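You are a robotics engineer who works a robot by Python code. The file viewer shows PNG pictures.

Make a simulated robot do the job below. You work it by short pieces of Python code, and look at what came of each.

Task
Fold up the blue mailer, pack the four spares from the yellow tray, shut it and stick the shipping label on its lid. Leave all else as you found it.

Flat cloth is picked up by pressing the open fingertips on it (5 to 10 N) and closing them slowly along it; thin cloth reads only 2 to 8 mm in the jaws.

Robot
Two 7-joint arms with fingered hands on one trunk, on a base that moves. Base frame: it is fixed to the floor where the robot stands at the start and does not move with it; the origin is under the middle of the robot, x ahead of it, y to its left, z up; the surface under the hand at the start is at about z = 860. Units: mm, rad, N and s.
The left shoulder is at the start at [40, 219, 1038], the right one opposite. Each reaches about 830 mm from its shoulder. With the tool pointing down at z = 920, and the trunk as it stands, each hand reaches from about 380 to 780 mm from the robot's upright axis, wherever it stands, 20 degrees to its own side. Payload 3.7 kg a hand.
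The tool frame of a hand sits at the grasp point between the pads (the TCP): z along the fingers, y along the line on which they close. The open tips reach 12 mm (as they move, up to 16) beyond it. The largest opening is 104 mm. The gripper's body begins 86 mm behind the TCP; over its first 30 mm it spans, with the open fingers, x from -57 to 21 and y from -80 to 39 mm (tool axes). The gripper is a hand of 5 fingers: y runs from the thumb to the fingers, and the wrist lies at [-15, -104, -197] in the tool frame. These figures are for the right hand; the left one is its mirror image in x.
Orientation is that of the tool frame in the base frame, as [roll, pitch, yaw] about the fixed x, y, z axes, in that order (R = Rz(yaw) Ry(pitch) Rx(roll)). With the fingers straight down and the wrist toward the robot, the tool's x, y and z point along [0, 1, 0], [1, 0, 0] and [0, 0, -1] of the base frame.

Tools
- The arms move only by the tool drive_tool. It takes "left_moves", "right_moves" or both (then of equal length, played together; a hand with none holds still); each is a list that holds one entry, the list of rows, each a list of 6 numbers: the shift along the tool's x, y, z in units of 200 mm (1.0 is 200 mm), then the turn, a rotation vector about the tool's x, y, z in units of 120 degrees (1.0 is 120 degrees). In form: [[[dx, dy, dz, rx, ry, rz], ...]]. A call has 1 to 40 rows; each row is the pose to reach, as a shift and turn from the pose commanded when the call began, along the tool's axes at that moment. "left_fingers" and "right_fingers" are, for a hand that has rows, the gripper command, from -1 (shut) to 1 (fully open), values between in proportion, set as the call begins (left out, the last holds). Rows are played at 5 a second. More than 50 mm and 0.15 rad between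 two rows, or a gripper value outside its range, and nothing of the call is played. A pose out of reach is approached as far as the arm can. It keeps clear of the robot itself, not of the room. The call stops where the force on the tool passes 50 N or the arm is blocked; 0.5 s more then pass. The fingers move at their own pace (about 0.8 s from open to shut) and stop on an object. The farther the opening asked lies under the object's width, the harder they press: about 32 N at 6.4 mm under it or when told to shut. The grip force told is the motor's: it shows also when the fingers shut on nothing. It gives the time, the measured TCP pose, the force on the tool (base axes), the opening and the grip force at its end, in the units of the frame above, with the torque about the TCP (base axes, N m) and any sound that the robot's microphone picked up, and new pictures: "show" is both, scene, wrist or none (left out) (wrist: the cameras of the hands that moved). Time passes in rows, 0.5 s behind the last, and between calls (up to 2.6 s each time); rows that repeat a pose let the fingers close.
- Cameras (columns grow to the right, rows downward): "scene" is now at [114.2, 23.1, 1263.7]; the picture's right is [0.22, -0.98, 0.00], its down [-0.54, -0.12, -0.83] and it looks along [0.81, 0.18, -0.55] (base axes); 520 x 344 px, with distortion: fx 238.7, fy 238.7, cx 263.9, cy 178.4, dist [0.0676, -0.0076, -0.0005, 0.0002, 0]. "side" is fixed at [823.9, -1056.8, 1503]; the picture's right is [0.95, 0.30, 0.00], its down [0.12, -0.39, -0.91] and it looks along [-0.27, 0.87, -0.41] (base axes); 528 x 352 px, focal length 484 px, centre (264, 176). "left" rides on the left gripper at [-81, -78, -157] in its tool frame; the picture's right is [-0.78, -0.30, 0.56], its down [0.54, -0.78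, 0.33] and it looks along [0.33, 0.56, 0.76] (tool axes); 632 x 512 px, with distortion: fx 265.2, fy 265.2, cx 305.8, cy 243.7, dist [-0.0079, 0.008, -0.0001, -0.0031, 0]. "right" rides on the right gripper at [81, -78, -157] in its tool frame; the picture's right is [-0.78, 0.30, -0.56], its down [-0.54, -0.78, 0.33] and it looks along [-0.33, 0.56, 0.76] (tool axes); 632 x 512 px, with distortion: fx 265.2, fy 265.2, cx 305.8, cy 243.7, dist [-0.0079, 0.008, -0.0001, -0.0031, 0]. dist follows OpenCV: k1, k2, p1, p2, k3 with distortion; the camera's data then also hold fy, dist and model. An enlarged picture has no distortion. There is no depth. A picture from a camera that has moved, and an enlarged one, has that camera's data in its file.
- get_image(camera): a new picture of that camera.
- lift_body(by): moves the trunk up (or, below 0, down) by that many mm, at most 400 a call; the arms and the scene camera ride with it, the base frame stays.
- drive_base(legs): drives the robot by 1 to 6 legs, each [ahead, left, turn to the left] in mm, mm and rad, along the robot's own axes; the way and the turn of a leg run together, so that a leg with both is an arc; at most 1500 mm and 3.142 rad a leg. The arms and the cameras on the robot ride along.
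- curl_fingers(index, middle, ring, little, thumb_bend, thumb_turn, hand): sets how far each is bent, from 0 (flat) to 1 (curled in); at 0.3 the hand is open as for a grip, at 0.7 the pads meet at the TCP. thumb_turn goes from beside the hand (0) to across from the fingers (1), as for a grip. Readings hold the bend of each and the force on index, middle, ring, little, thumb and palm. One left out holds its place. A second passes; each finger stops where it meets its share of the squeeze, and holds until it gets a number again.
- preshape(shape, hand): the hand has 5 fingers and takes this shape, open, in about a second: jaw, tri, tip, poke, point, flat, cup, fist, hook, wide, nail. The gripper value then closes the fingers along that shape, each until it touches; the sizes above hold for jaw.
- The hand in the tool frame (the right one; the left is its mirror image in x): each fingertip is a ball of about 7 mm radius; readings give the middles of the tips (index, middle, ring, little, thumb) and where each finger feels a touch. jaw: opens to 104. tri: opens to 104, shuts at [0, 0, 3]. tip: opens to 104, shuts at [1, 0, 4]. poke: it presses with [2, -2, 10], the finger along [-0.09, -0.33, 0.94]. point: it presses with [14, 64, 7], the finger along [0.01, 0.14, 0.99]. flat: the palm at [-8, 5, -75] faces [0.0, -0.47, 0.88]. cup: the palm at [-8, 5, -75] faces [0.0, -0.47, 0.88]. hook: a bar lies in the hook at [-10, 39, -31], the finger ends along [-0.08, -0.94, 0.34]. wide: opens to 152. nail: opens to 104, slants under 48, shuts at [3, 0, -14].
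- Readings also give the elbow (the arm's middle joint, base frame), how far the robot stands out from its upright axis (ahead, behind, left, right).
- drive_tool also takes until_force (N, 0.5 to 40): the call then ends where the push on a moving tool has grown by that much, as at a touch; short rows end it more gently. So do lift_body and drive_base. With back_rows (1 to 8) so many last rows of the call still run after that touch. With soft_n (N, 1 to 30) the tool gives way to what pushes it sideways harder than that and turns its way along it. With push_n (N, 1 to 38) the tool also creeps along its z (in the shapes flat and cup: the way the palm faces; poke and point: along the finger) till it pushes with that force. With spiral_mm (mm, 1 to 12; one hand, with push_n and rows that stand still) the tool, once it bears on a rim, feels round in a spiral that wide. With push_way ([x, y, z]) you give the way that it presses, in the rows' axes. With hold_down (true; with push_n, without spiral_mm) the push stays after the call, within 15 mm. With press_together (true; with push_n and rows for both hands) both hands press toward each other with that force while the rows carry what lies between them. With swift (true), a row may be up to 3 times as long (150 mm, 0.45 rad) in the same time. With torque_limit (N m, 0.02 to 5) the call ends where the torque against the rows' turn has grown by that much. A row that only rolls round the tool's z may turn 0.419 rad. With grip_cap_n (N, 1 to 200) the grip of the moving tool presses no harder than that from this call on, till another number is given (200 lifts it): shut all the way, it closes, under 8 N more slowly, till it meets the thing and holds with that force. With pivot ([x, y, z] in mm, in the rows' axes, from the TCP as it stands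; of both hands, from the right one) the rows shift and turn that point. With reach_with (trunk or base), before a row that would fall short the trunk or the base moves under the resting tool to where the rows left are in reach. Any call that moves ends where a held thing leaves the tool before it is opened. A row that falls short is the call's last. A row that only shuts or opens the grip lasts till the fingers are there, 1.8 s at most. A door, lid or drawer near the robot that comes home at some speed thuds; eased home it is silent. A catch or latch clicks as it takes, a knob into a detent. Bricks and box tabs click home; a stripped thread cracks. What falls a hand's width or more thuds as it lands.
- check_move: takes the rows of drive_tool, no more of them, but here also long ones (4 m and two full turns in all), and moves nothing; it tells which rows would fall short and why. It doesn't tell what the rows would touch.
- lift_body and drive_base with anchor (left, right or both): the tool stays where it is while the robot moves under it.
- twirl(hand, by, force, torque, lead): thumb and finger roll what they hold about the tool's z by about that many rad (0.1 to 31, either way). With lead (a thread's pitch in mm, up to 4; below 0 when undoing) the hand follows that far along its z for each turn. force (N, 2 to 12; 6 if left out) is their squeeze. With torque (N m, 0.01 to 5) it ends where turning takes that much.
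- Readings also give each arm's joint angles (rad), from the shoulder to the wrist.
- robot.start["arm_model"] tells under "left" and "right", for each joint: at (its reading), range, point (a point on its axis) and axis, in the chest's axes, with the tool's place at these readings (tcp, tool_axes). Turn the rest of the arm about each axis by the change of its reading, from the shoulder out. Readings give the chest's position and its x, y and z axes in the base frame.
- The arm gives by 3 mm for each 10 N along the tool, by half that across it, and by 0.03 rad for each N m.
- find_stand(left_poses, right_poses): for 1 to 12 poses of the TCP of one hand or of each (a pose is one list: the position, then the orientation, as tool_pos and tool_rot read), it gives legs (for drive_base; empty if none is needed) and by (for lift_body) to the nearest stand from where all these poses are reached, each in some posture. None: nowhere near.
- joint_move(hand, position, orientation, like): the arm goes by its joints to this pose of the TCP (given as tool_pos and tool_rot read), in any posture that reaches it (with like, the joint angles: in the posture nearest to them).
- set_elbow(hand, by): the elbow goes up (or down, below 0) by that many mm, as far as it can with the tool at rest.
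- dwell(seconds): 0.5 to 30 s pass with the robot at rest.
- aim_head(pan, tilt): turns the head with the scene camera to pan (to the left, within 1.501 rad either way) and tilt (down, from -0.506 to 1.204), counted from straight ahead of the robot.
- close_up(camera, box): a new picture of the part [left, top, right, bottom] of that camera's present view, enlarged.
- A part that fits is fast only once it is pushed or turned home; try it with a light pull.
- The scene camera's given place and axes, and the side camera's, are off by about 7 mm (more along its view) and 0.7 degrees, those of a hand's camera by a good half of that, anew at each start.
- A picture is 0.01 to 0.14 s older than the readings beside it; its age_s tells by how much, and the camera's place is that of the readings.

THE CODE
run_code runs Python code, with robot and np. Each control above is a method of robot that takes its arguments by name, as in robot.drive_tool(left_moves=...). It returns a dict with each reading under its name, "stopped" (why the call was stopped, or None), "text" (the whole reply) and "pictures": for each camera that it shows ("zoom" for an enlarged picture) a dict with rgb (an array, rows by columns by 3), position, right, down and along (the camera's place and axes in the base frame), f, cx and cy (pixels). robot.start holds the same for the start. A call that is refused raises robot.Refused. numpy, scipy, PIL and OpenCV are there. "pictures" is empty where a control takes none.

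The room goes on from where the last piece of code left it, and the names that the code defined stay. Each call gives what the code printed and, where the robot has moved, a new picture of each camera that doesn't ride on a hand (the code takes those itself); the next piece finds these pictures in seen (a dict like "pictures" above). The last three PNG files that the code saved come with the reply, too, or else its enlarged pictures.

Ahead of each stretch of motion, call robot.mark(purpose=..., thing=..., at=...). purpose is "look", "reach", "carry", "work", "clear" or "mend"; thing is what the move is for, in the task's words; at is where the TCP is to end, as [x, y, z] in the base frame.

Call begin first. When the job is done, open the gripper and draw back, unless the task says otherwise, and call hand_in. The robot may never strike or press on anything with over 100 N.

Request:
begin()

```text
The code runs in /workdir/runs/start0.
clock: 0.0
left_tool_pos: [433.0, 434.9, 1136.2]
left_tool_rot: [3.139, 0.001, 1.572]
left_contact_force: [0.1, -0.4, 0.2]
left_ft_torque: [0.0, 0.02, -0.01]
left_gripper_width: 103.7
left_gripper_force: 0.0
left_shape: jaw
left_bend: [0.3, 0.3, 0.3, 0.3, 0.3, 0.97]
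left_finger forces: [0.0, 0.0, 0.0, 0.1, 0.0, 0.1]
left_fingertips: [[-6.3, 57.8, 2.8], [11.4, 58.5, 4.0], [27.9, 59.6, 0.7], [43.0, 57.0, -18.6], [-0.4, -58.5, 1.7]]
left_joint angles: [-0.084, 2.084, 0.567, 1.506, 1.967, -1.381, 0.213]
left_elbow: [69.5, 488.9, 1199.4]
right_tool_pos: [359.0, -24.4, 1092.7]
right_tool_rot: [-3.141, -0.001, 1.569]
right_contact_force: [-0.7, 0.8, -0.5]
right_ft_torque: [0.01, -0.01, 0.02]
right_gripper_width: 103.6
right_gripper_force: 0.1
right_shape: jaw
right_bend: [0.3, 0.3, 0.3, 0.3, 0.3, 0.97]
right_finger forces: [0.0, 0.1, 0.0, 0.0, 0.1, 0.1]
right_fingertips: [[5.7, 57.8, 2.5], [-10.7, 58.4, 4.6], [-28.0, 59.5, -0.1], [-42.8, 56.6, -18.2], [0.2, -57.8, 2.6]]
right_joint angles: [2.033, 0.34, -1.119, 1.95, -1.595, 1.993, -1.578]
right_elbow: [307.9, -306.9, 1182.9]
trunk travel left (down, up): [-275.0, 196.0]
robot x, y, heading: [1.1, -4.7, 0.001]
stands out: [509.0, 409.0, 563.0, 374.0]
chest position: [0.8, 1.4, 1037.1]
chest axes: [[1.0, 0.0, -0.0007], [0.0, 1.0, -0.0017], [0.0007, 0.0017, 1.0]]
head pan, tilt: [0.222, 0.586]
at 0 s; pictures: scene, side
```

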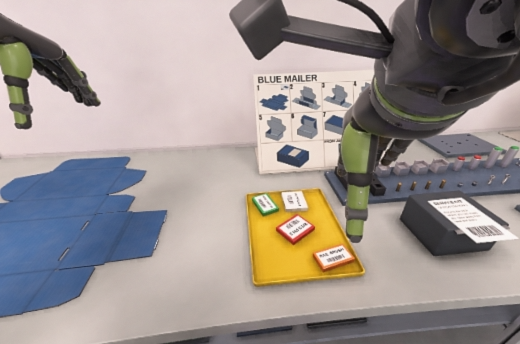

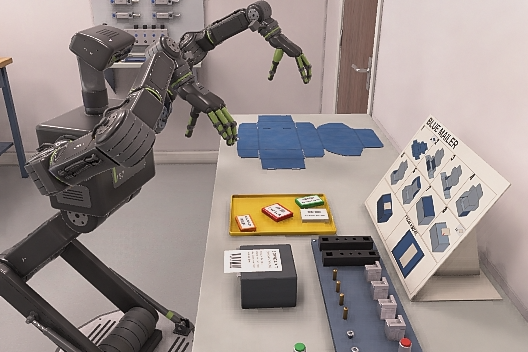

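```python
from PIL import Image
import cv2, json
def save(p,name,scale=1):
    im=Image.fromarray(np.asarray(p['rgb']).astype(np.uint8))
    if scale!=1: im=im.resize((int(im.width*scale),int(im.height*scale)),Image.LANCZOS)
    im.save(name)
print(robot.start.keys())
print(robot.start['text'] if 'text' in robot.start else '')
print(robot.start['arm_model'])
r=robot.close_up(camera='side',box=[360,110,520,300]); print(r['text']); 
z1=r['pictures']['zoom']; save(z1,'a.png'); print(z1['rgb'].shape,{k:v for k,v in z1.items() if k!='rgb'})
r=robot.close_up(camera='scene',box=[250,65,370,180]); z2=r['pictures']['zoom']; save(z2,'b.png')
r=robot.close_up(camera='side',box=[225,100,395,185]); z3=r['pictures']['zoom']; save(z3,'c.png')
```

```text
dict_keys(['stopped', 'text', 'clock', 'left_tool_pos', 'left_tool_rot', 'left_contact_force', 'left_ft_torque', 'left_gripper_width', 'left_gripper_force', 'left_shape', 'left_bend', 'left_finger forces', 'left_fingertips', 'left_joint angles', 'left_elbow', 'right_tool_pos', 'right_tool_rot', 'right_contact_force', 'right_ft_torque', 'right_gripper_width', 'right_gripper_force', 'right_shape', 'right_bend', 'right_finger forces', 'right_fingertips', 'right_joint angles', 'right_elbow', 'trunk travel left (down, up)', 'robot x, y, heading', 'stands out', 'chest position', 'chest axes', 'head pan, tilt', 'pictures', 'arm_model'])
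clock: 0.0
left_tool_pos: [433.0, 434.9, 1136.2]
left_tool_rot: [3.139, 0.001, 1.572]
left_contact_force: [0.1, -0.4, 0.2]
left_ft_torque: [0.0, 0.02, -0.01]
left_gripper_width: 103.7
left_gripper_force: 0.0
left_shape: jaw
left_bend: [0.3, 0.3, 0.3, 0.3, 0.3, 0.97]
left_finger forces: [0.0, 0.0, 0.0, 0.1, 0.0, 0.1]
left_fingertips: [[-6.3, 57.8, 2.8], [11.4, 58.5, 4.0], [27.9, 59.6, 0.7], [43.0, 57.0, -18.6], [-0.4, -58.5, 1.7]]
left_joint angles: [-0.084, 2.084, 0.567, 1.506, 1.967, -1.381, 0.213]
left_elbow: [69.5, 488.9, 1199.4]
right_tool_pos: [359.0, -24.4, 1092.7]
right_tool_rot: [-3.141, -0.001, 1.569]
right_contact_force: [-0.7, 0.8, -0.5]
right_ft_torque: [0.01, -0.01, 0.02]
right_gripper_width: 103.6
right_gripper_force: 0.1
right_shape: jaw
right_bend: [0.3, 0.3, 0.3, 0.3, 0.3, 0.97]
right_finger forces: [0.0, 0.1, 0.0, 0.0, 0.1, 0.1]
right_fingertips: [[5.7, 57.8, 2.5], [-10.7, 58.4, 4.6], [-28.0, 59.5, -0.1], [-42.8, 56.6, -18.2], [0.2, -57.8, 2.6]]
right_joint angles: [2.033, 0.34, -1.119, 1.95, -1.595, 1.993, -1.578]
right_elbow: [307.9, -306.9, 1182.9]
trunk travel left (down, up): [-275.0, 196.0]
robot x, y, heading: [1.1, -4.7, 0.001]
stands out: [509.0, 409.0, 563.0, 374.0]
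chest position: [0.8, 1.4, 1037.1]
chest axes: [[1.0, 0.0, -0.0007], [0.0, 1.0, -0.0017], [0.0007, 0.0017, 1.0]]
head pan, tilt: [0.222, 0.586]
{'left': {'at': [-0.08378, 2.08392, 0.56741, 1.50535, 1.96629, -1.38108, 0.21241], 'range': [[-1.15192, 2.96706], [-0.40143, 2.56563], [-2.56563, 2.56563], [0.03491, 2.51327], [-2.86234, 2.86234], [-2.00713, 2.00713], [-3.00197, 3.00197]], 'point': [[39.2, 148.9, 0.9], [39.2, 217.4, 1.0], [43.1, 300.2, 47.7], [69.7, 488.2, 164.6], [151.9, 486.5, 213.9], [327.1, 445.3, 299.0], [360.2, 445.4, 255.1]], 'axis': [[0.0, -1.0, -0.0017], [0.9966, 0.0001, -0.0829], [-0.0407, -0.8704, -0.4907], [0.4747, 0.4153, -0.776], [-0.88, 0.2071, -0.4275], [-0.1673, -0.9774, -0.1291], [-0.6026, -0.0022, 0.7981]], 'slides': [False, False, False, False, False, False, False], 'tcp': [431.7, 430.8, 101.8], 'tool_axes': [[-0.001, 1.0, 0.0021], [1.0, 0.001, 0.0009], [0.0009, 0.0021, -1.0]]}, 'right': {'at': [2.03261, 0.34069, -1.11963, 1.94953, -1.59506, 1.99334, -1.57725], 'range': [[-1.15192, 2.96706], [-0.40143, 2.56563], [-2.56563, 2.56563], [0.03491, 2.51327], [-2.86234, 2.86234], [-2.00713, 2.00713], [-3.00197, 3.00197]], 'point': [[39.2, -152.4, 0.4], [39.2, -220.9, 0.2], [119.5, -252.7, 40.2], [308.3, -310.1, 144.0], [301.8, -224.7, 186.9], [253.5, -43.3, 253.2], [286.6, -43.2, 209.3]], 'axis': [[0.0, -1.0, -0.0017], [0.4461, 0.0015, -0.895], [0.8435, -0.3349, 0.4199], [-0.5319, -0.4122, 0.7397], [-0.2425, 0.9111, 0.3333], [-0.7982, 0.0078, -0.6023], [0.6023, 0.0022, -0.7982]], 'slides': [False, False, False, False, False, False, False], 'tcp': [358.1, -27.8, 56.1], 'tool_axes': [[-0.0002, 1.0, 0.0026], [1.0, 0.0002, 0.0006], [0.0006, 0.0026, -1.0]]}}
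1.85 times; it has an f, cx and cy of its own
(352, 528, 3) {'position': array([  823.9, -1056.8,  1503. ]), 'right': array([0.954 , 0.2999, 0.    ]), 'down': array([ 0.1231, -0.3915, -0.9119]), 'along': array([-0.2735,  0.87  , -0.4104]), 'f': 895.9, 'cx': 38.9, 'cy': 122.3, 'age_s': 0.09}
at 0 s; pictures: a.png, b.png, c.png
```

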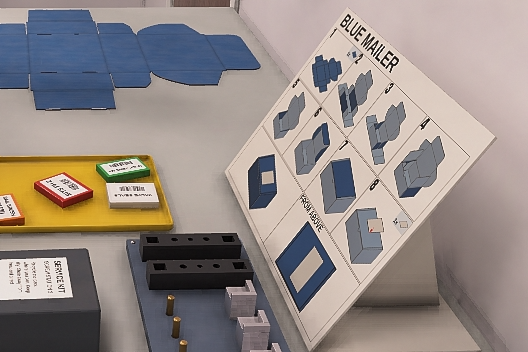

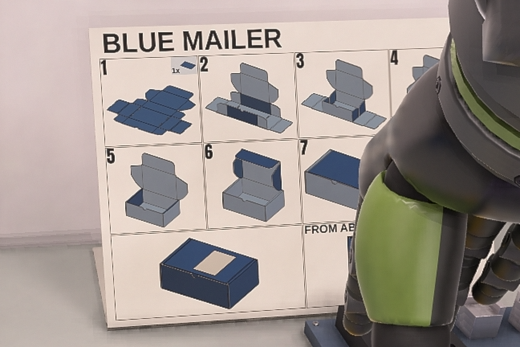

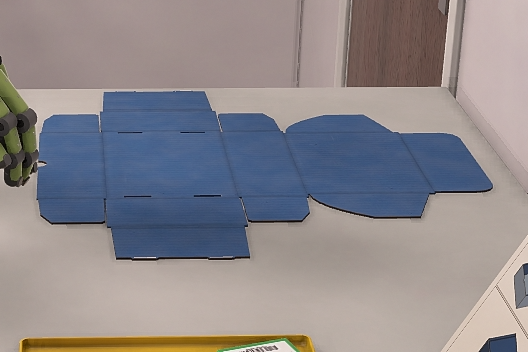

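```python
def zoom(cam,box,name=None,scale=2):
    r=robot.close_up(camera=cam,box=box); z=r['pictures']['zoom']
    if name: save(z,name,scale)
    return z
z=zoom('scene',[252,78,340,138],'a.png')
z=zoom('scene',[252,110,340,170],'b.png')
z=zoom('side',[395,130,490,260],'c.png')
```

```text
at 0 s; pictures: a.png, b.png, c.png
```

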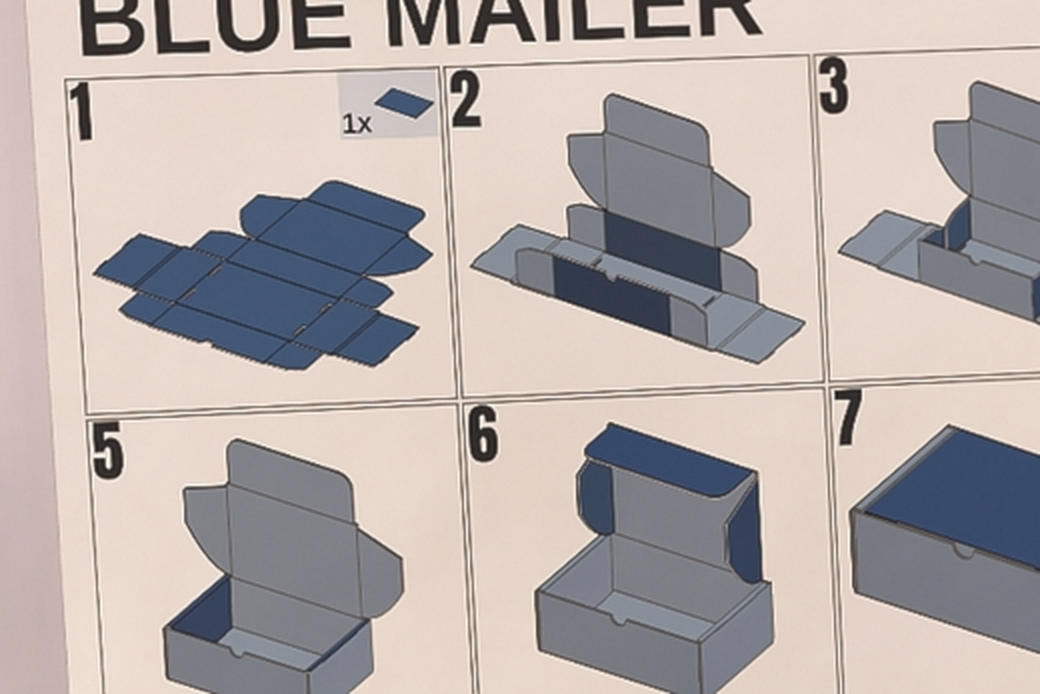

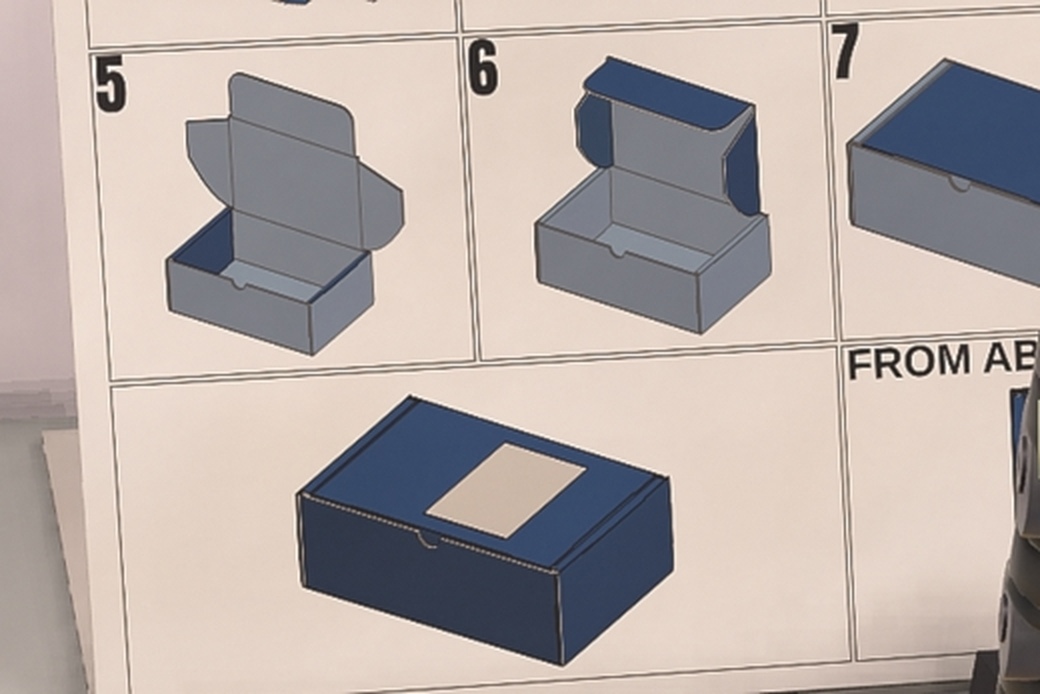

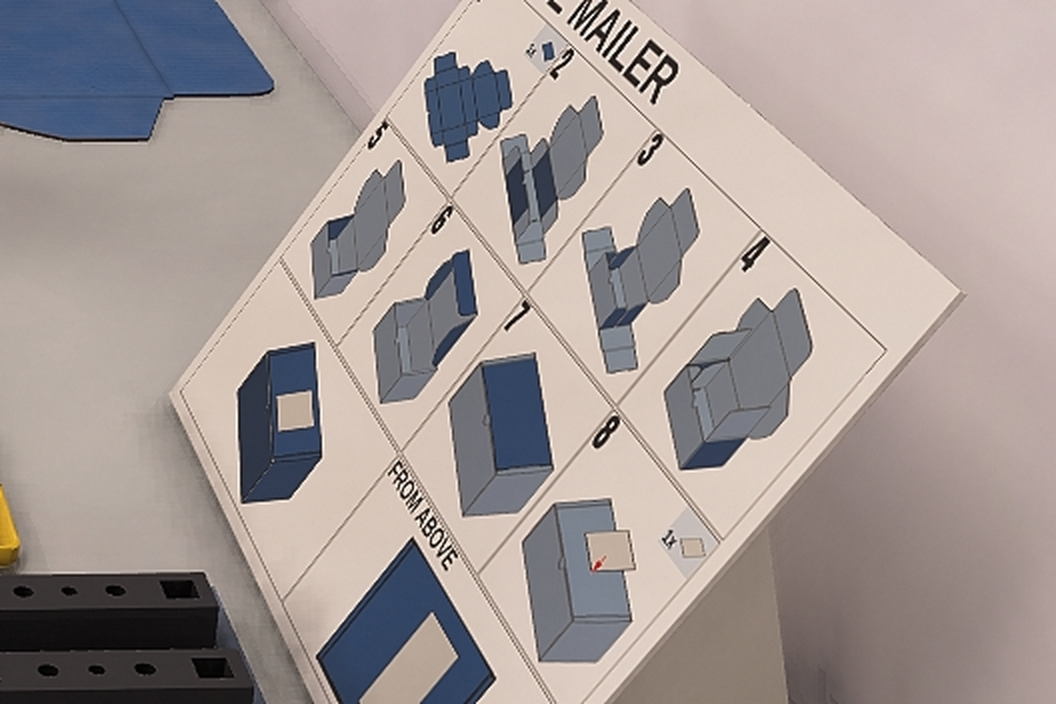

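```python
pl=robot.get_image(camera='left')['pictures']['left']; save(pl,'a.png',1.6)
pr=robot.get_image(camera='right')['pictures']['right']; save(pr,'b.png',1.6)
print({k:v for k,v in pl.items() if k!='rgb'})
print({k:v for k,v in pr.items() if k!='rgb'})
z=zoom('side',[370,180,450,290],'c.png')
S0=robot.start['pictures']
print({k:v for k,v in S0['scene'].items() if k!='rgb'})
```

```text
{'position': array([ 356.2,  354.2, 1292.1]), 'right': array([-0.2958, -0.777 , -0.5557]), 'down': array([-0.7773,  0.5339, -0.3327]), 'along': array([ 0.5553,  0.3336, -0.7618]), 'f': 265.2, 'cx': 305.8, 'cy': 243.7, 'fy': 265.2, 'dist': array([-0.0079,  0.008 , -0.0001, -0.0031,  0.    ]), 'model': 'radial', 'age_s': 0.036}
{'position': array([ 283.2,   56.9, 1249.3]), 'right': array([ 0.2973, -0.7753,  0.5573]), 'down': array([-0.7766, -0.5359, -0.3311]), 'along': array([ 0.5553, -0.3344, -0.7614]), 'f': 265.2, 'cx': 305.8, 'cy': 243.7, 'fy': 265.2, 'dist': array([-0.0079,  0.008 , -0.0001, -0.0031,  0.    ]), 'model': 'radial', 'age_s': 0.045}
{'position': array([ 114.2,   23.1, 1263.7]), 'right': array([ 0.2197, -0.9756,  0.0015]), 'down': array([-0.5405, -0.123 , -0.8323]), 'along': array([ 0.8121,  0.1821, -0.5544]), 'f': 238.7, 'cx': 263.9, 'cy': 178.4, 'fy': 238.7, 'dist': array([ 0.0676, -0.0076, -0.0005,  0.0002,  0.    ]), 'model': 'radial', 'age_s': 0.041}
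at 0 s; pictures: a.png, b.png, c.png
```

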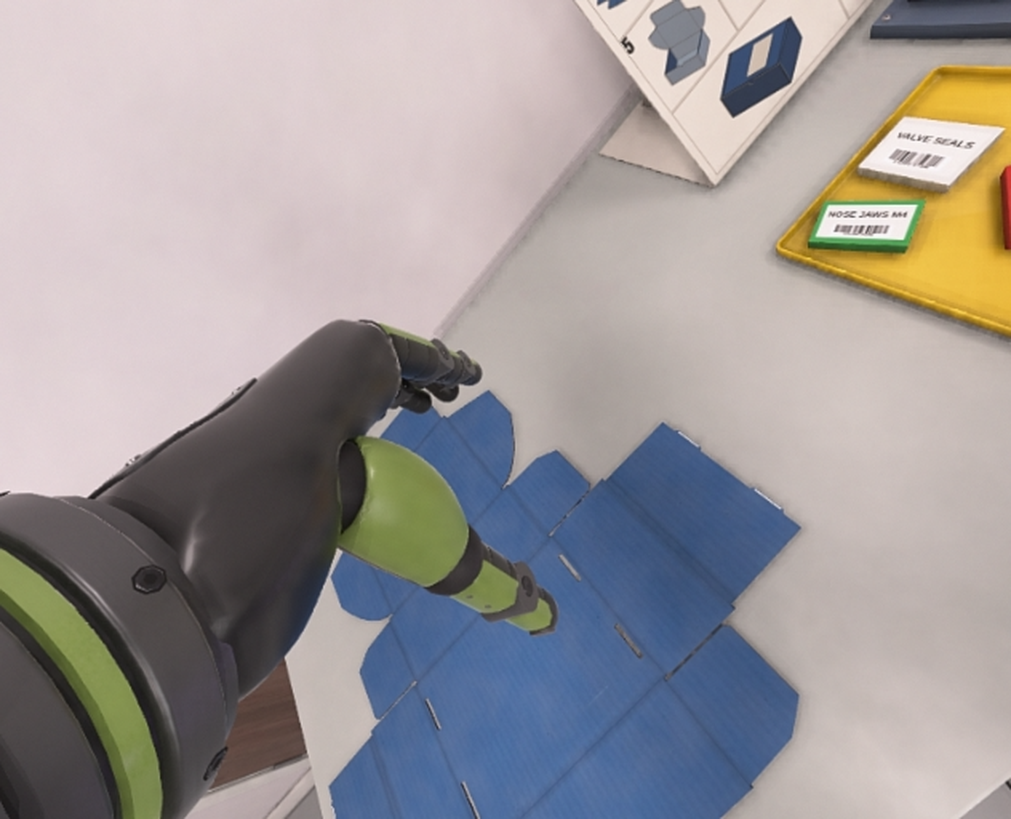

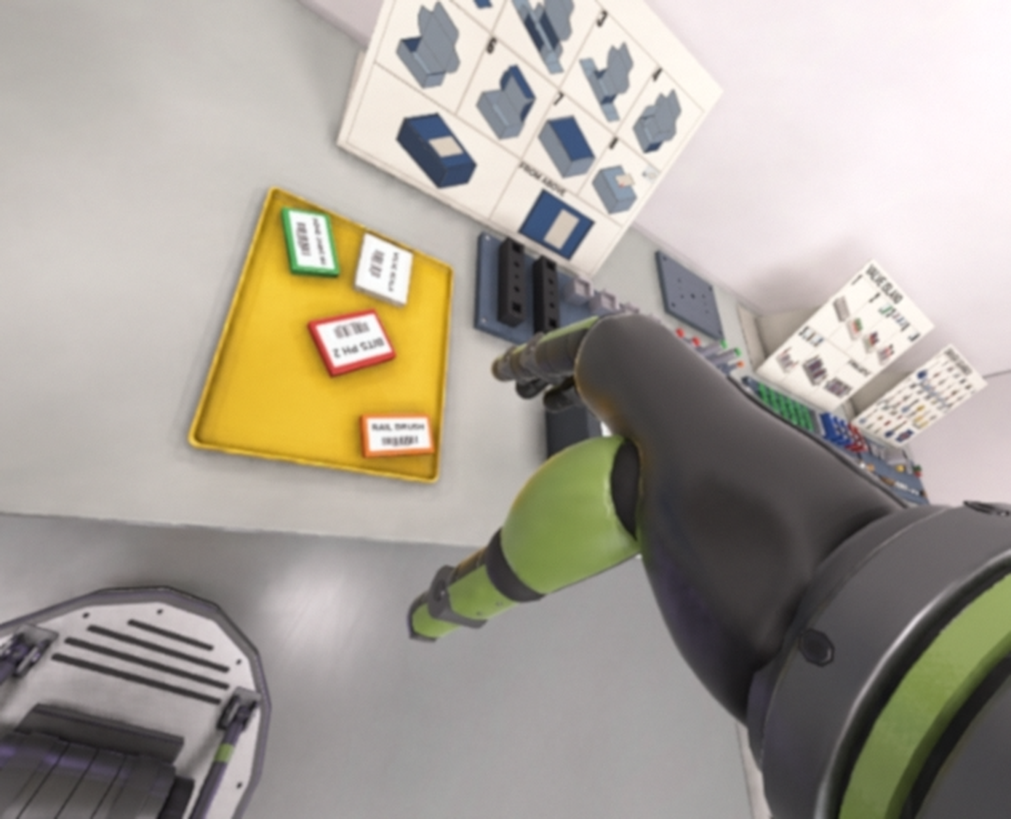

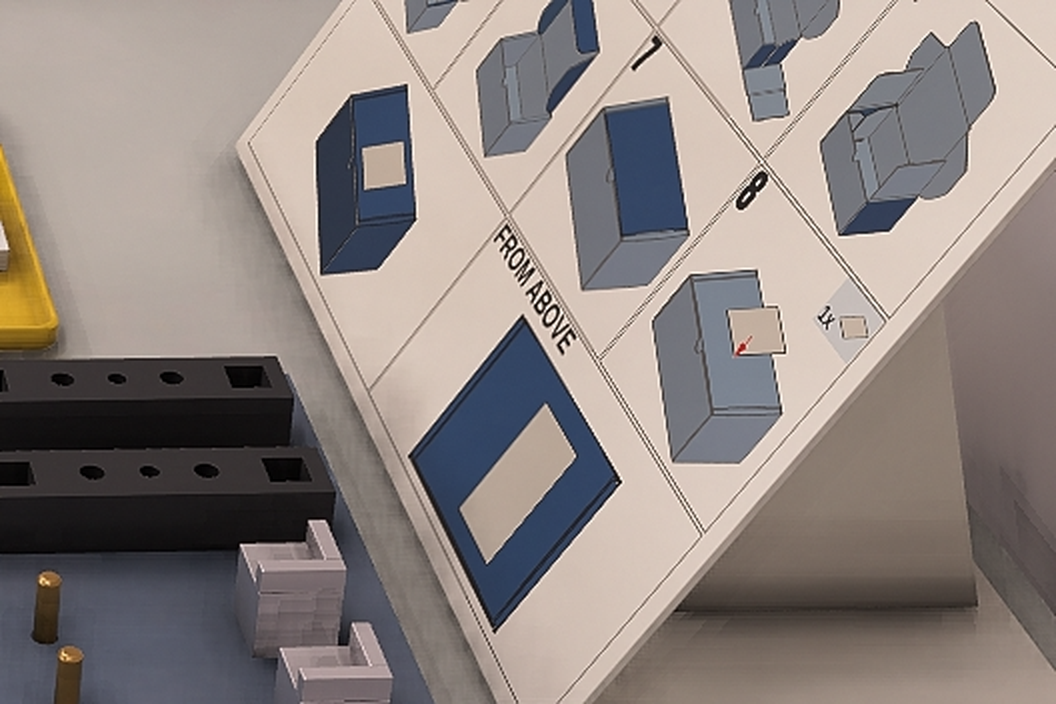

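```python
from scipy.spatial.transform import Rotation as Rot
np.set_printoptions(precision=1,suppress=True)
def Kmat(p): return np.array([[p['f'],0,p['cx']],[0,p.get('fy',p['f']),p['cy']],[0,0,1.]])
def Rc(p): return np.array([p['right'],p['down'],p['along']],float)
def proj(p,P):
    P=np.atleast_2d(np.asarray(P,float))
    q=(P-np.asarray(p['position']))@Rc(p).T
    x=q[:,0]/q[:,2]; y=q[:,1]/q[:,2]
    d=p.get('dist')
    if d is not None:
        k1,k2,p1,p2,k3=d; r2=x*x+y*y; f=1+k1*r2+k2*r2**2+k3*r2**3
        x,y=x*f+2*p1*x*y+p2*(r2+2*x*x), y*f+p1*(r2+2*y*y)+2*p2*x*y
    out=np.stack([p['f']*x+p['cx'],p.get('fy',p['f'])*y+p['cy']],1)
    out[q[:,2]<=0]=-1e4
    return out
def ray(p,u,v):
    d=p.get('dist')
    if d is not None:
        x,y=cv2.undistortPoints(np.array([[[u,v]]],float),Kmat(p),np.array(d,float))[0,0]
    else: x,y=(u-p['cx'])/p['f'],(v-p['cy'])/p['f']
    w=Rc(p).T@np.array([x,y,1.]); return w/np.linalg.norm(w)
def onz(p,u,v,z):
    w=ray(p,u,v); o=np.asarray(p['position'],float); return o+w*(z-o[2])/w[2]
def tri(obs):
    A=np.zeros((3,3));b=np.zeros(3)
    for p,u,v in obs:
        w=ray(p,u,v);M=np.eye(3)-np.outer(w,w);A+=M;b+=M@np.asarray(p['position'],float)
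    X=np.linalg.solve(A,b)
    return X,[float(np.linalg.norm(np.cross(X-p['position'],ray(p,u,v)))) for p,u,v in obs]
def rectify(p,z,xr,yr,s=2.0,name=None,grid=50):
    # image up = +x, left = +y
    H=int((xr[1]-xr[0])*s);W=int((yr[1]-yr[0])*s)
    X=xr[1]-(np.arange(H)+.5)/s; Y=yr[1]-(np.arange(W)+.5)/s
    XX,YY=np.meshgrid(X,Y,indexing='ij')
    uv=proj(p,np.stack([XX.ravel(),YY.ravel(),np.full(XX.size,z)],1)).astype(np.float32)
    im=cv2.remap(np.asarray(p['rgb']).astype(np.uint8),uv[:,0].reshape(H,W),uv[:,1].reshape(H,W),cv2.INTER_CUBIC)
    im=np.ascontiguousarray(im)
    if grid:
        for x in range(int(np.ceil(xr[0]/grid))*grid,int(xr[1])+1,grid):
            r=int((xr[1]-x)*s); cv2.line(im,(0,r),(8,r),(255,0,0),1); cv2.putText(im,str(x),(10,r+4),0,.4,(255,0,0),1)
            for y in range(int(np.ceil(yr[0]/grid))*grid,int(yr[1])+1,grid):
                c=int((yr[1]-y)*s); cv2.drawMarker(im,(c,r),(255,60,60),0,5,1)
        for y in range(int(np.ceil(yr[0]/grid))*grid,int(yr[1])+1,grid):
            c=int((yr[1]-y)*s); cv2.putText(im,str(y),(c-12,12),0,.4,(255,0,0),1)
    if name: Image.fromarray(im).save(name)
    return im
rectify(pl,860,(280,900),(200,800),1.6,'a.png')
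zs=zoom('side',[225,100,395,185]); rectify(zs,860,(280,900),(200,800),1.6,'b.png')
rectify(S0['scene'],860,(280,900),(-350,800),1.0,'c.png')
```

```text
at 0 s; pictures: a.png, b.png, c.png
```

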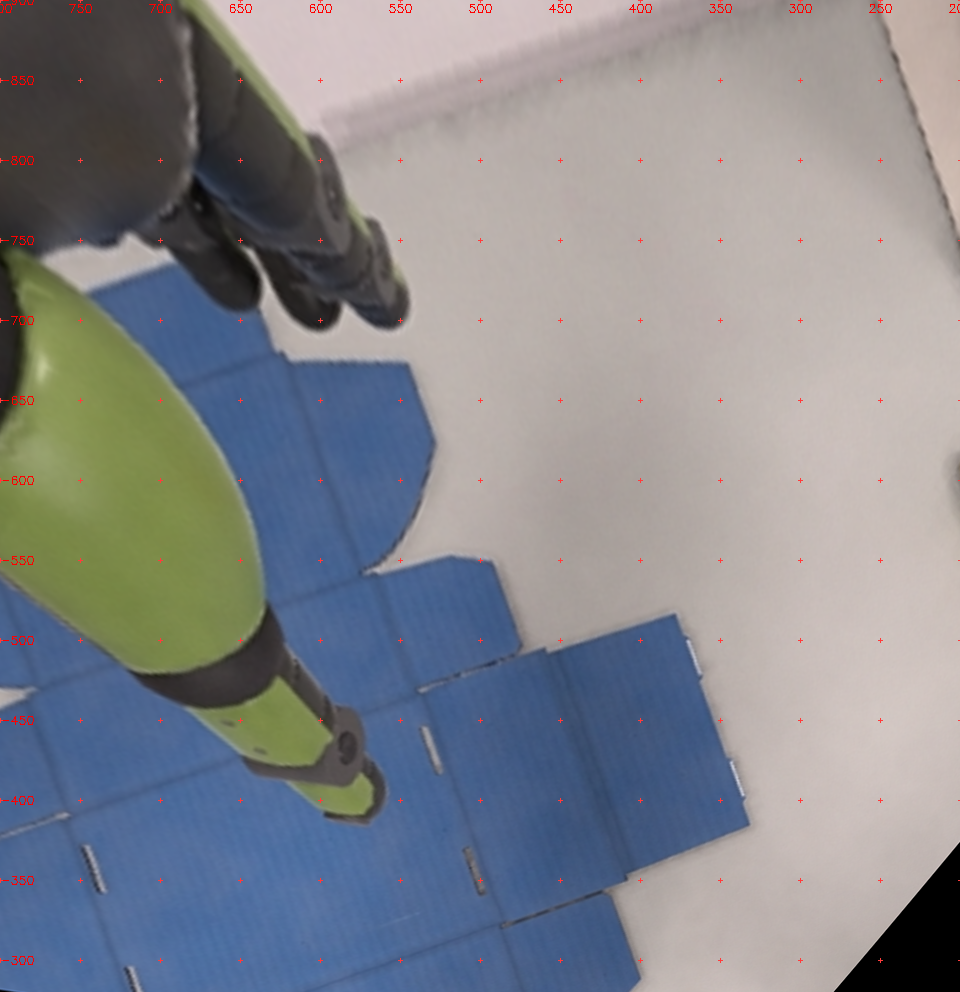

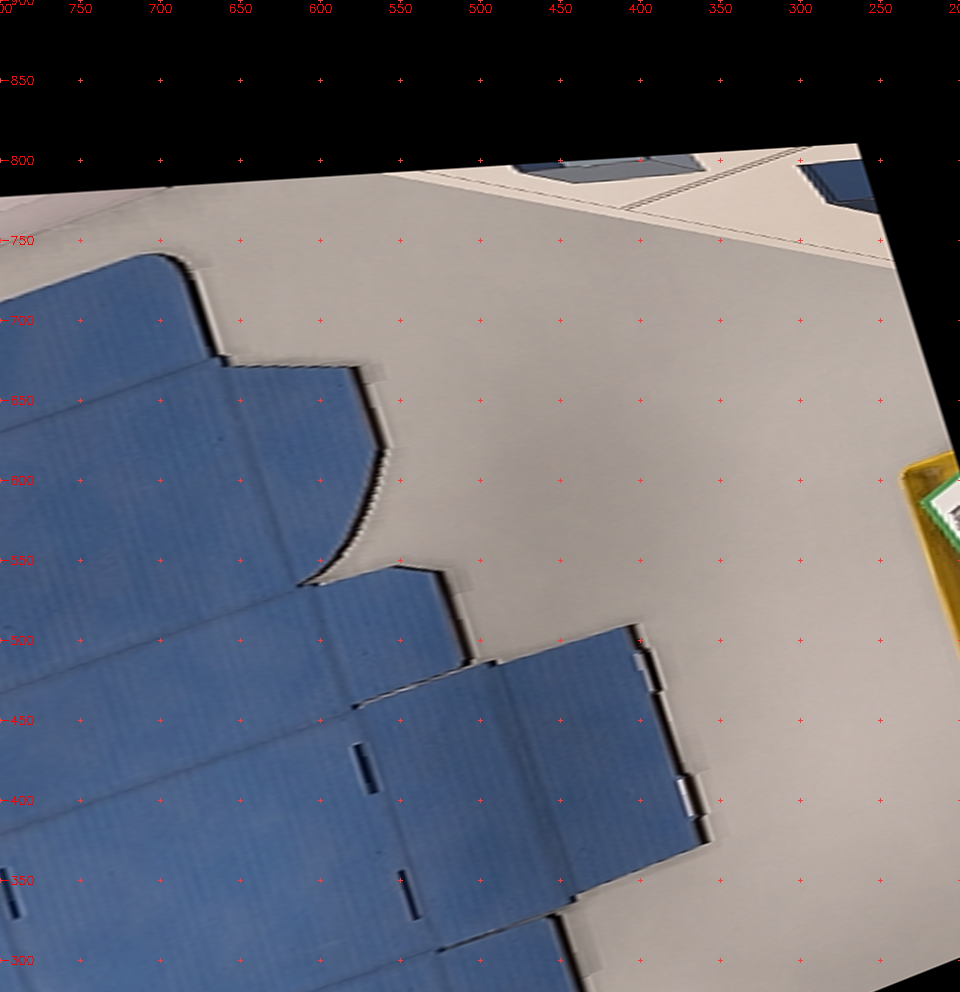

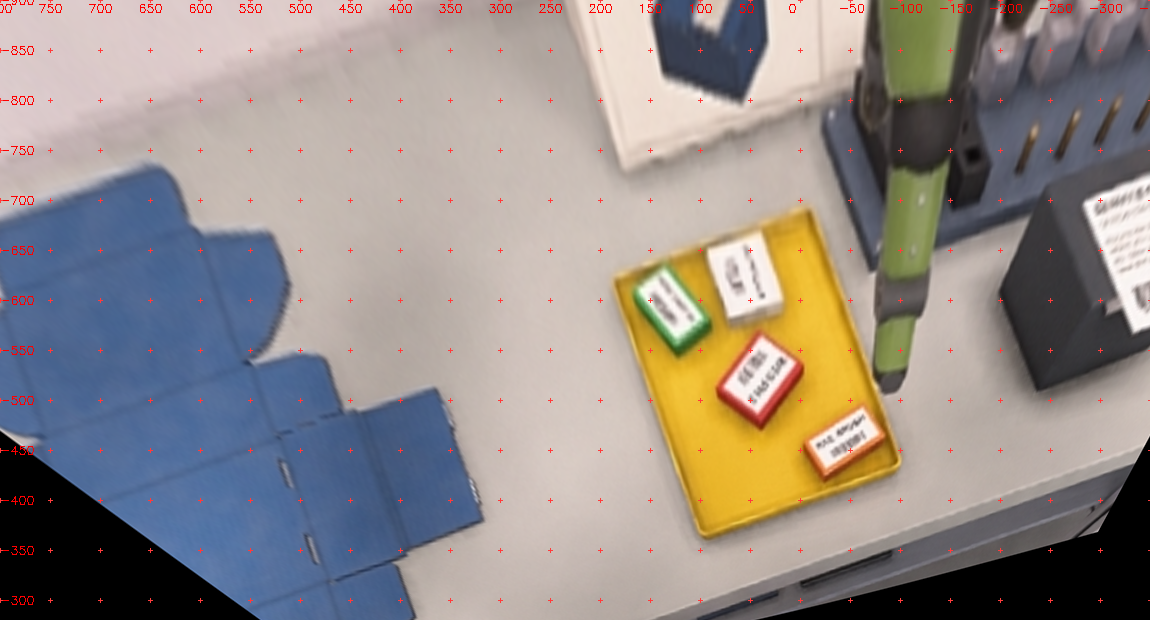

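```python
z=zoom('side',[230,130,318,188],'a.png')
z=zoom('side',[300,110,388,168],'b.png')
z=zoom('left',[380,240,560,420],'c.png')
```

```text
at 0 s; pictures: a.png, b.png, c.png
```

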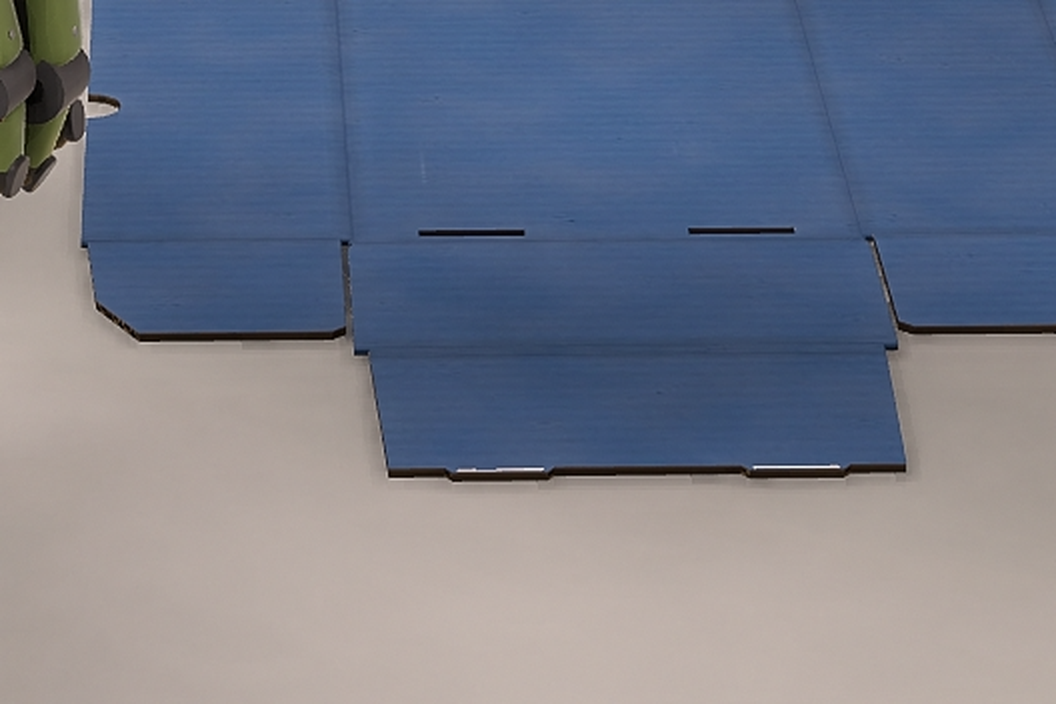

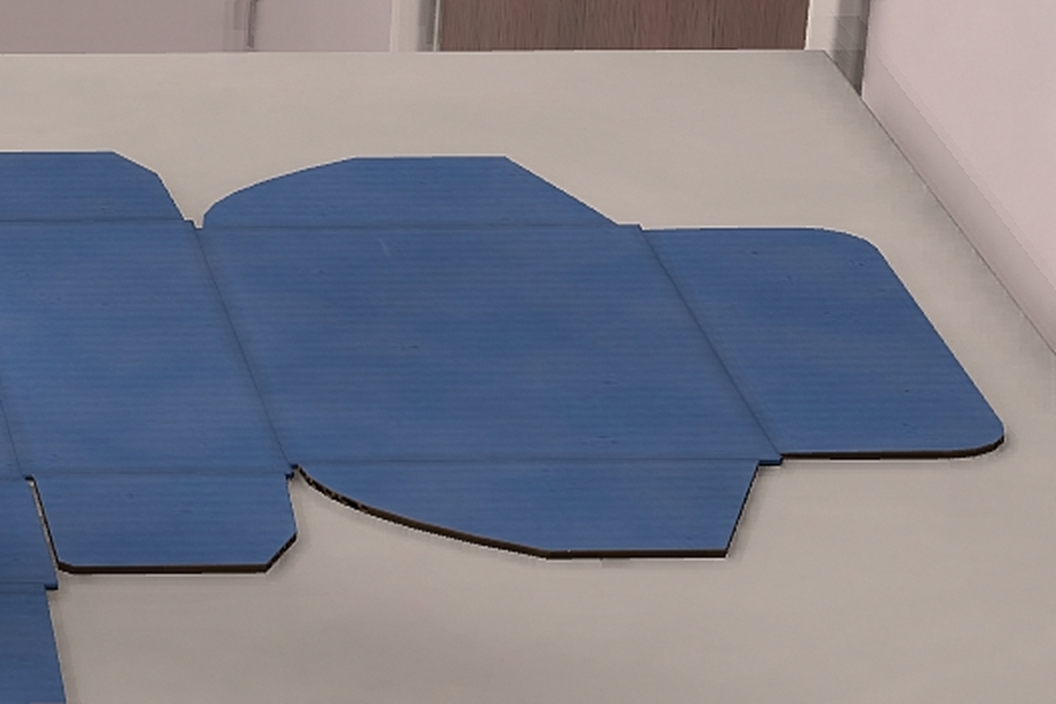

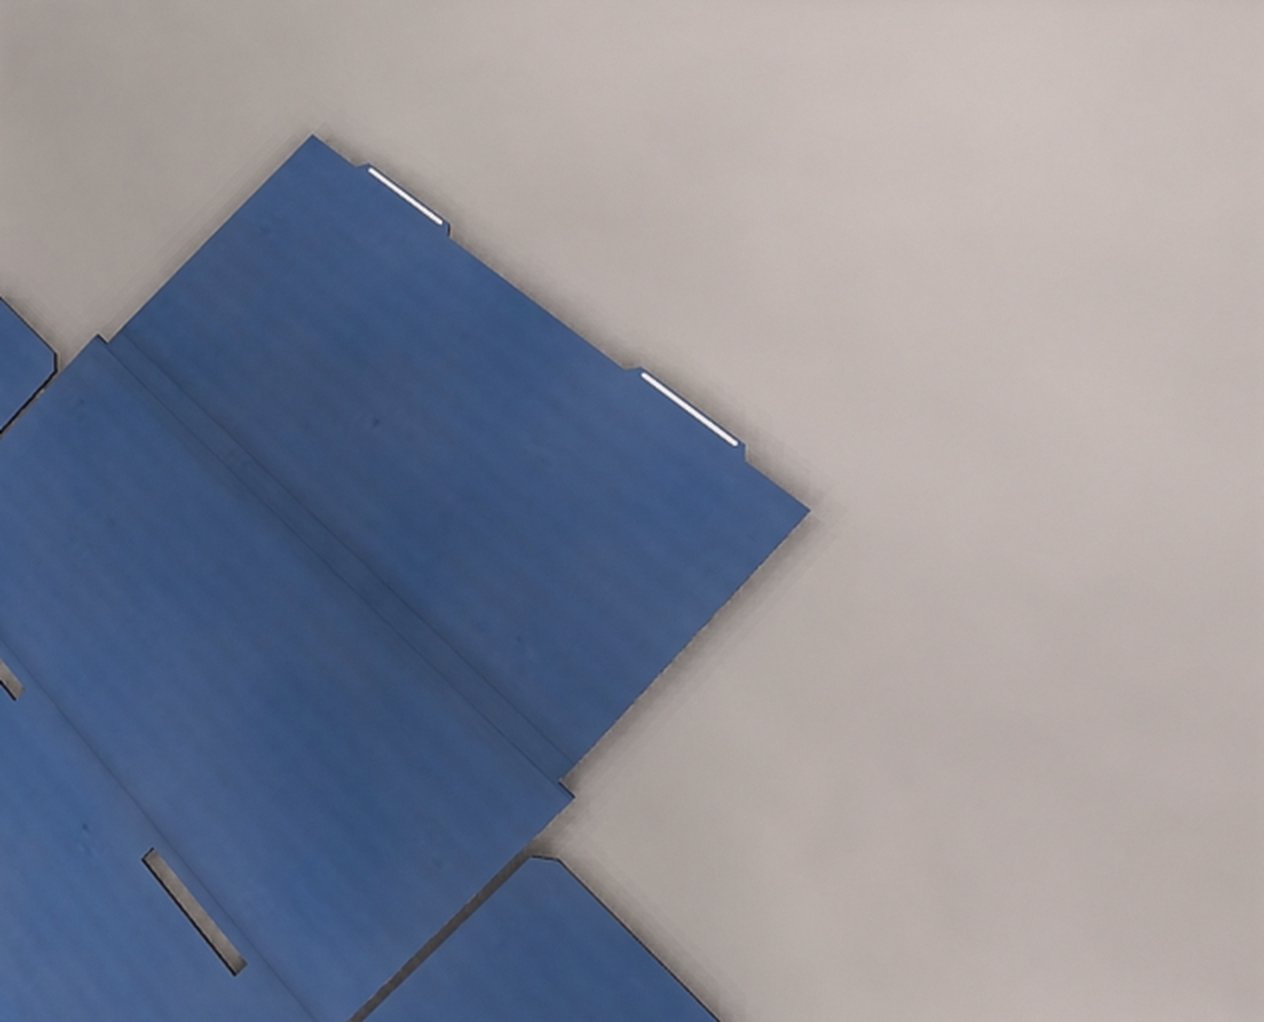

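```python
zl_scene=zoom('scene',[395,180,520,263],'a.png')
zl_side=zoom('side',[215,235,315,315],'b.png')
zt_side=zoom('side',[222,180,342,250],'c.png')
zt_scene=zoom('scene',[235,180,385,295])
zt_right=zoom('right',[105,105,305,315])
zb_left=zoom('left',[200,230,560,512])
zb_side=zoom('side',[225,100,395,185])
zb_scene=zoom('scene',[0,150,180,320])
```

```text
at 0 s; pictures: a.png, b.png, c.png
```

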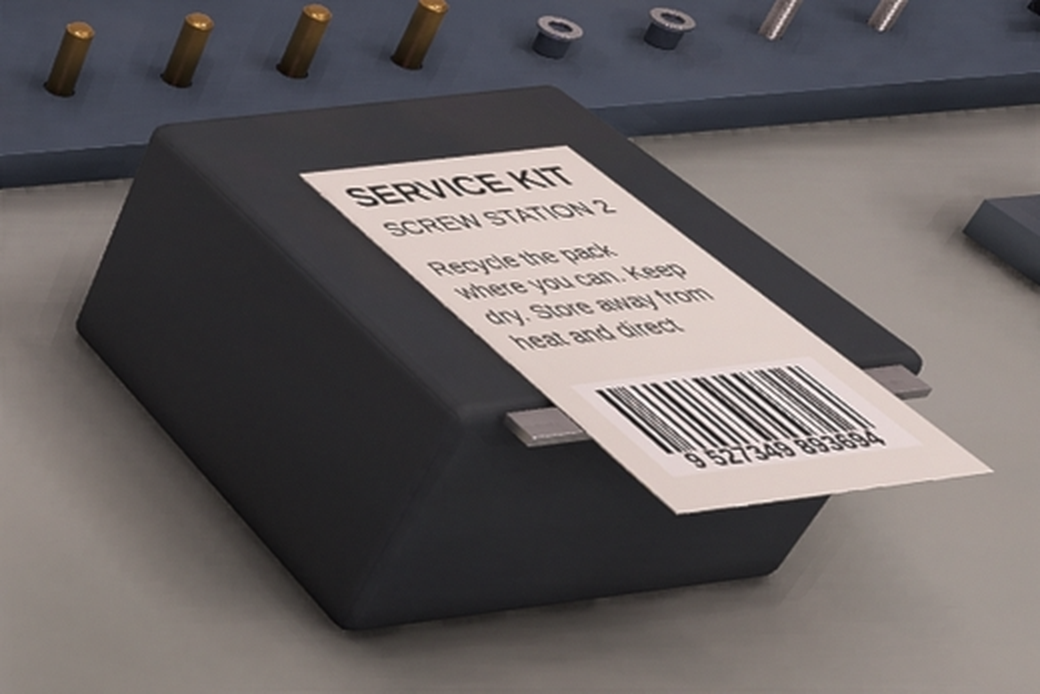

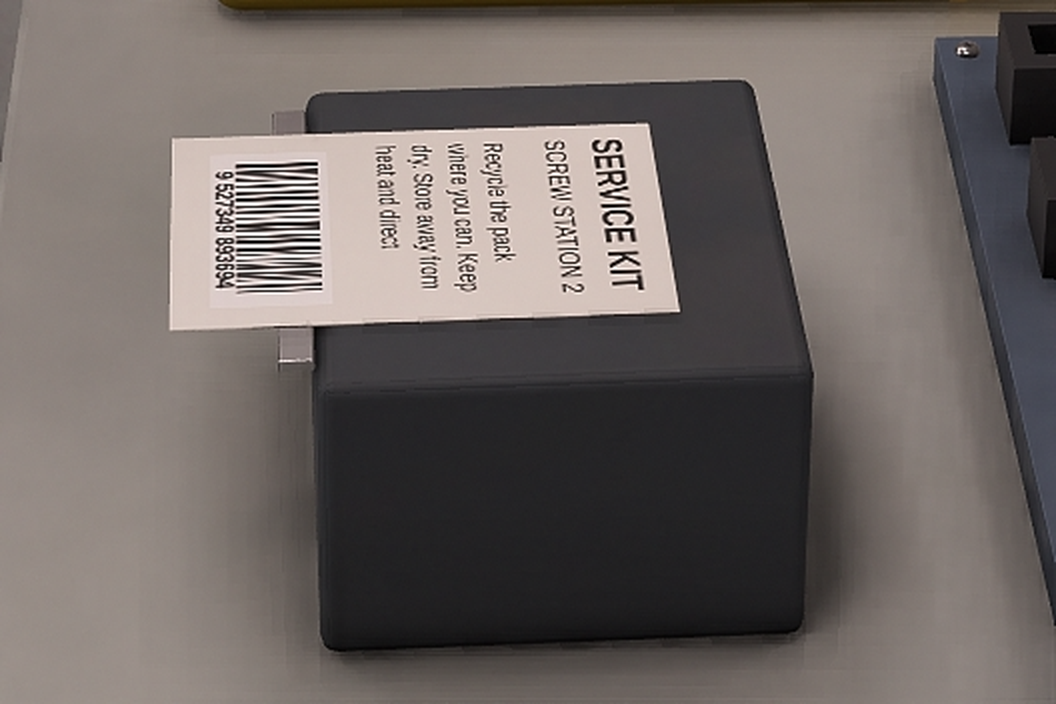

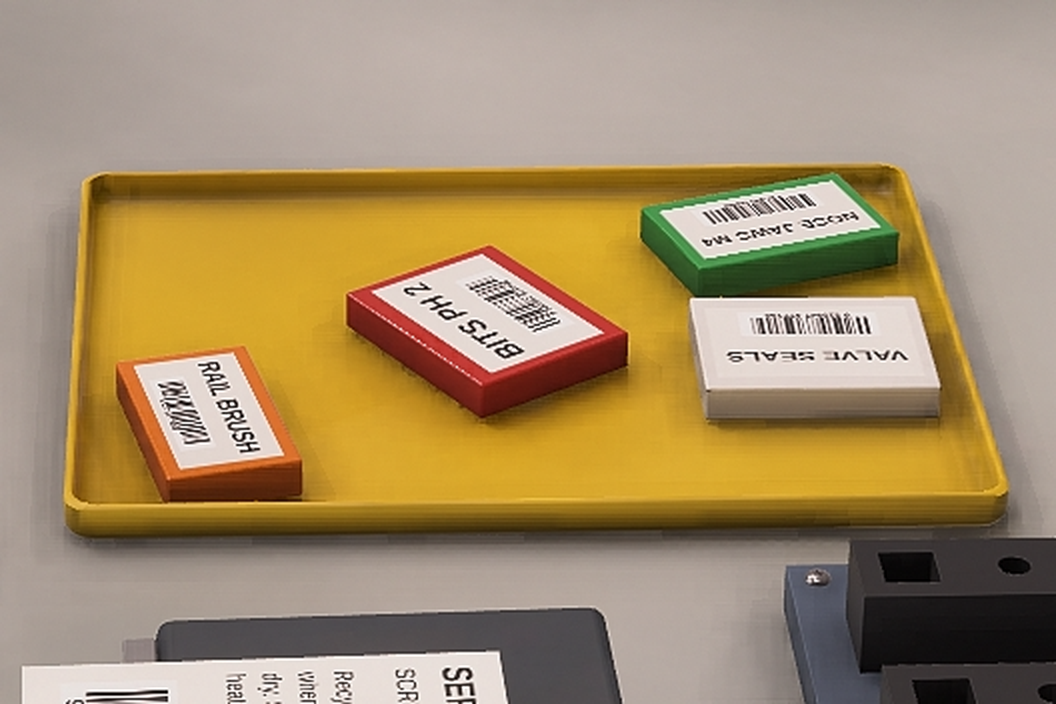

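```python
def arc_leg(cur,tgt):
    th=tgt[2]-cur[2]; c,s=np.cos(cur[2]),np.sin(cur[2])
    d=np.array([[c,s],[-s,c]])@(np.array(tgt[:2])-np.array(cur[:2]))
    if abs(th)<1e-4: return [float(d[0]),float(d[1]),float(th)]
    V=np.array([[np.sin(th),-(1-np.cos(th))],[1-np.cos(th),np.sin(th)]])/th
    a=np.linalg.solve(V,d); return [float(a[0]),float(a[1]),float(th)]
th=np.radians(19.2); n=np.array([np.cos(th),np.sin(th)])
tgt=np.array([356.5,622])-560*n
leg=arc_leg([1.1,-4.7,0.001],[tgt[0],tgt[1],th]); print(tgt,leg)
robot.mark(purpose='reach',thing='blue mailer',at=[356,622,1100])
r=robot.drive_base(legs=[leg]); print(r['text']); last=r
```

```text
[-172.4  437.8] [-97.44074051390888, 467.48341017082083, 0.33410321638291124]
clock: 3.5
left_tool_pos: [94.6, 991.4, 1136.6]
left_tool_rot: [-3.139, 0.002, 1.907]
left_contact_force: [0.4, -0.1, 0.0]
left_ft_torque: [-0.03, -0.03, 0.0]
left_gripper_width: 103.7
left_gripper_force: 0.1
left_shape: jaw
left_bend: [0.3, 0.3, 0.3, 0.3, 0.3, 0.97]
left_finger forces: [0.0, 0.1, 0.0, 0.1, 0.0, 0.0]
left_fingertips: [[-6.3, 57.8, 2.8], [11.4, 58.5, 4.0], [27.9, 59.6, 0.7], [43.0, 57.0, -18.6], [-0.4, -58.5, 1.7]]
left_joint angles: [-0.084, 2.084, 0.567, 1.504, 1.967, -1.381, 0.213]
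left_elbow: [-267.7, 922.6, 1200.0]
right_tool_pos: [174.5, 534.7, 1093.0]
right_tool_rot: [-3.14, 0.006, 1.908]
right_contact_force: [0.5, -0.1, -0.1]
right_ft_torque: [-0.05, 0.0, 0.0]
right_gripper_width: 103.6
right_gripper_force: 0.1
right_shape: jaw
right_bend: [0.3, 0.3, 0.3, 0.3, 0.3, 0.97]
right_finger forces: [0.0, 0.0, 0.0, 0.0, 0.0, 0.0]
right_fingertips: [[5.7, 57.8, 2.5], [-10.7, 58.4, 4.6], [-28.0, 59.5, -0.1], [-42.8, 56.6, -18.2], [0.2, -57.8, 2.6]]
right_joint angles: [2.033, 0.339, -1.121, 1.948, -1.595, 1.995, -1.578]
right_elbow: [219.8, 247.4, 1180.7]
trunk travel left (down, up): [-275.0, 196.0]
robot x, y, heading: [-174.3, 436.8, 0.335]
stands out: [509.0, 410.0, 563.0, 373.0]
chest position: [-173.1, 439.4, 1038.3]
chest axes: [[0.944, 0.3299, -0.0006], [-0.3299, 0.944, -0.0021], [-0.0001, 0.0022, 1.0]]
head pan, tilt: [0.222, 0.586]
at 4 s; pictures: scene, side
```

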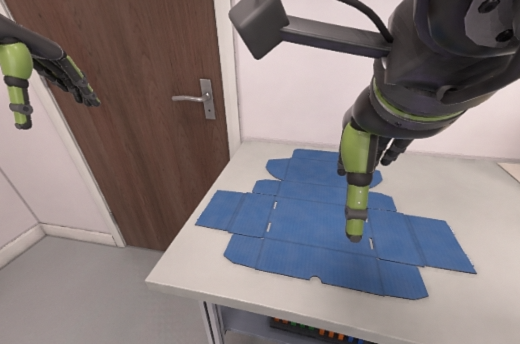

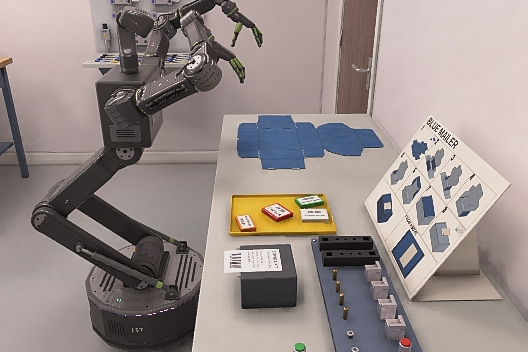

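```python
A_sc1=zoom('scene',[185,140,355,300],'a.png',2)
A_sc2=zoom('scene',[320,170,490,310],'b.png',2)
A_r=robot.get_image(camera='right')['pictures']['right']; save(A_r,'c.png',1.6)
A_l=robot.get_image(camera='left')['pictures']['left']
A_sc=seen['scene']
print({k:v for k,v in A_sc.items() if k!='rgb'})
```

```text
{'position': array([ -72.3,  497.3, 1263.7]), 'right': array([ 0.5, -0.8,  0. ]), 'down': array([-0.5, -0.3, -0.8]), 'along': array([ 0.7,  0.4, -0.6]), 'f': 238.7, 'cx': 263.9, 'cy': 178.4, 'fy': 238.7, 'dist': array([ 0.1, -0. , -0. ,  0. ,  0. ]), 'model': 'radial', 'age_s': 0.047}
at 4 s; pictures: a.png, b.png, c.png
```

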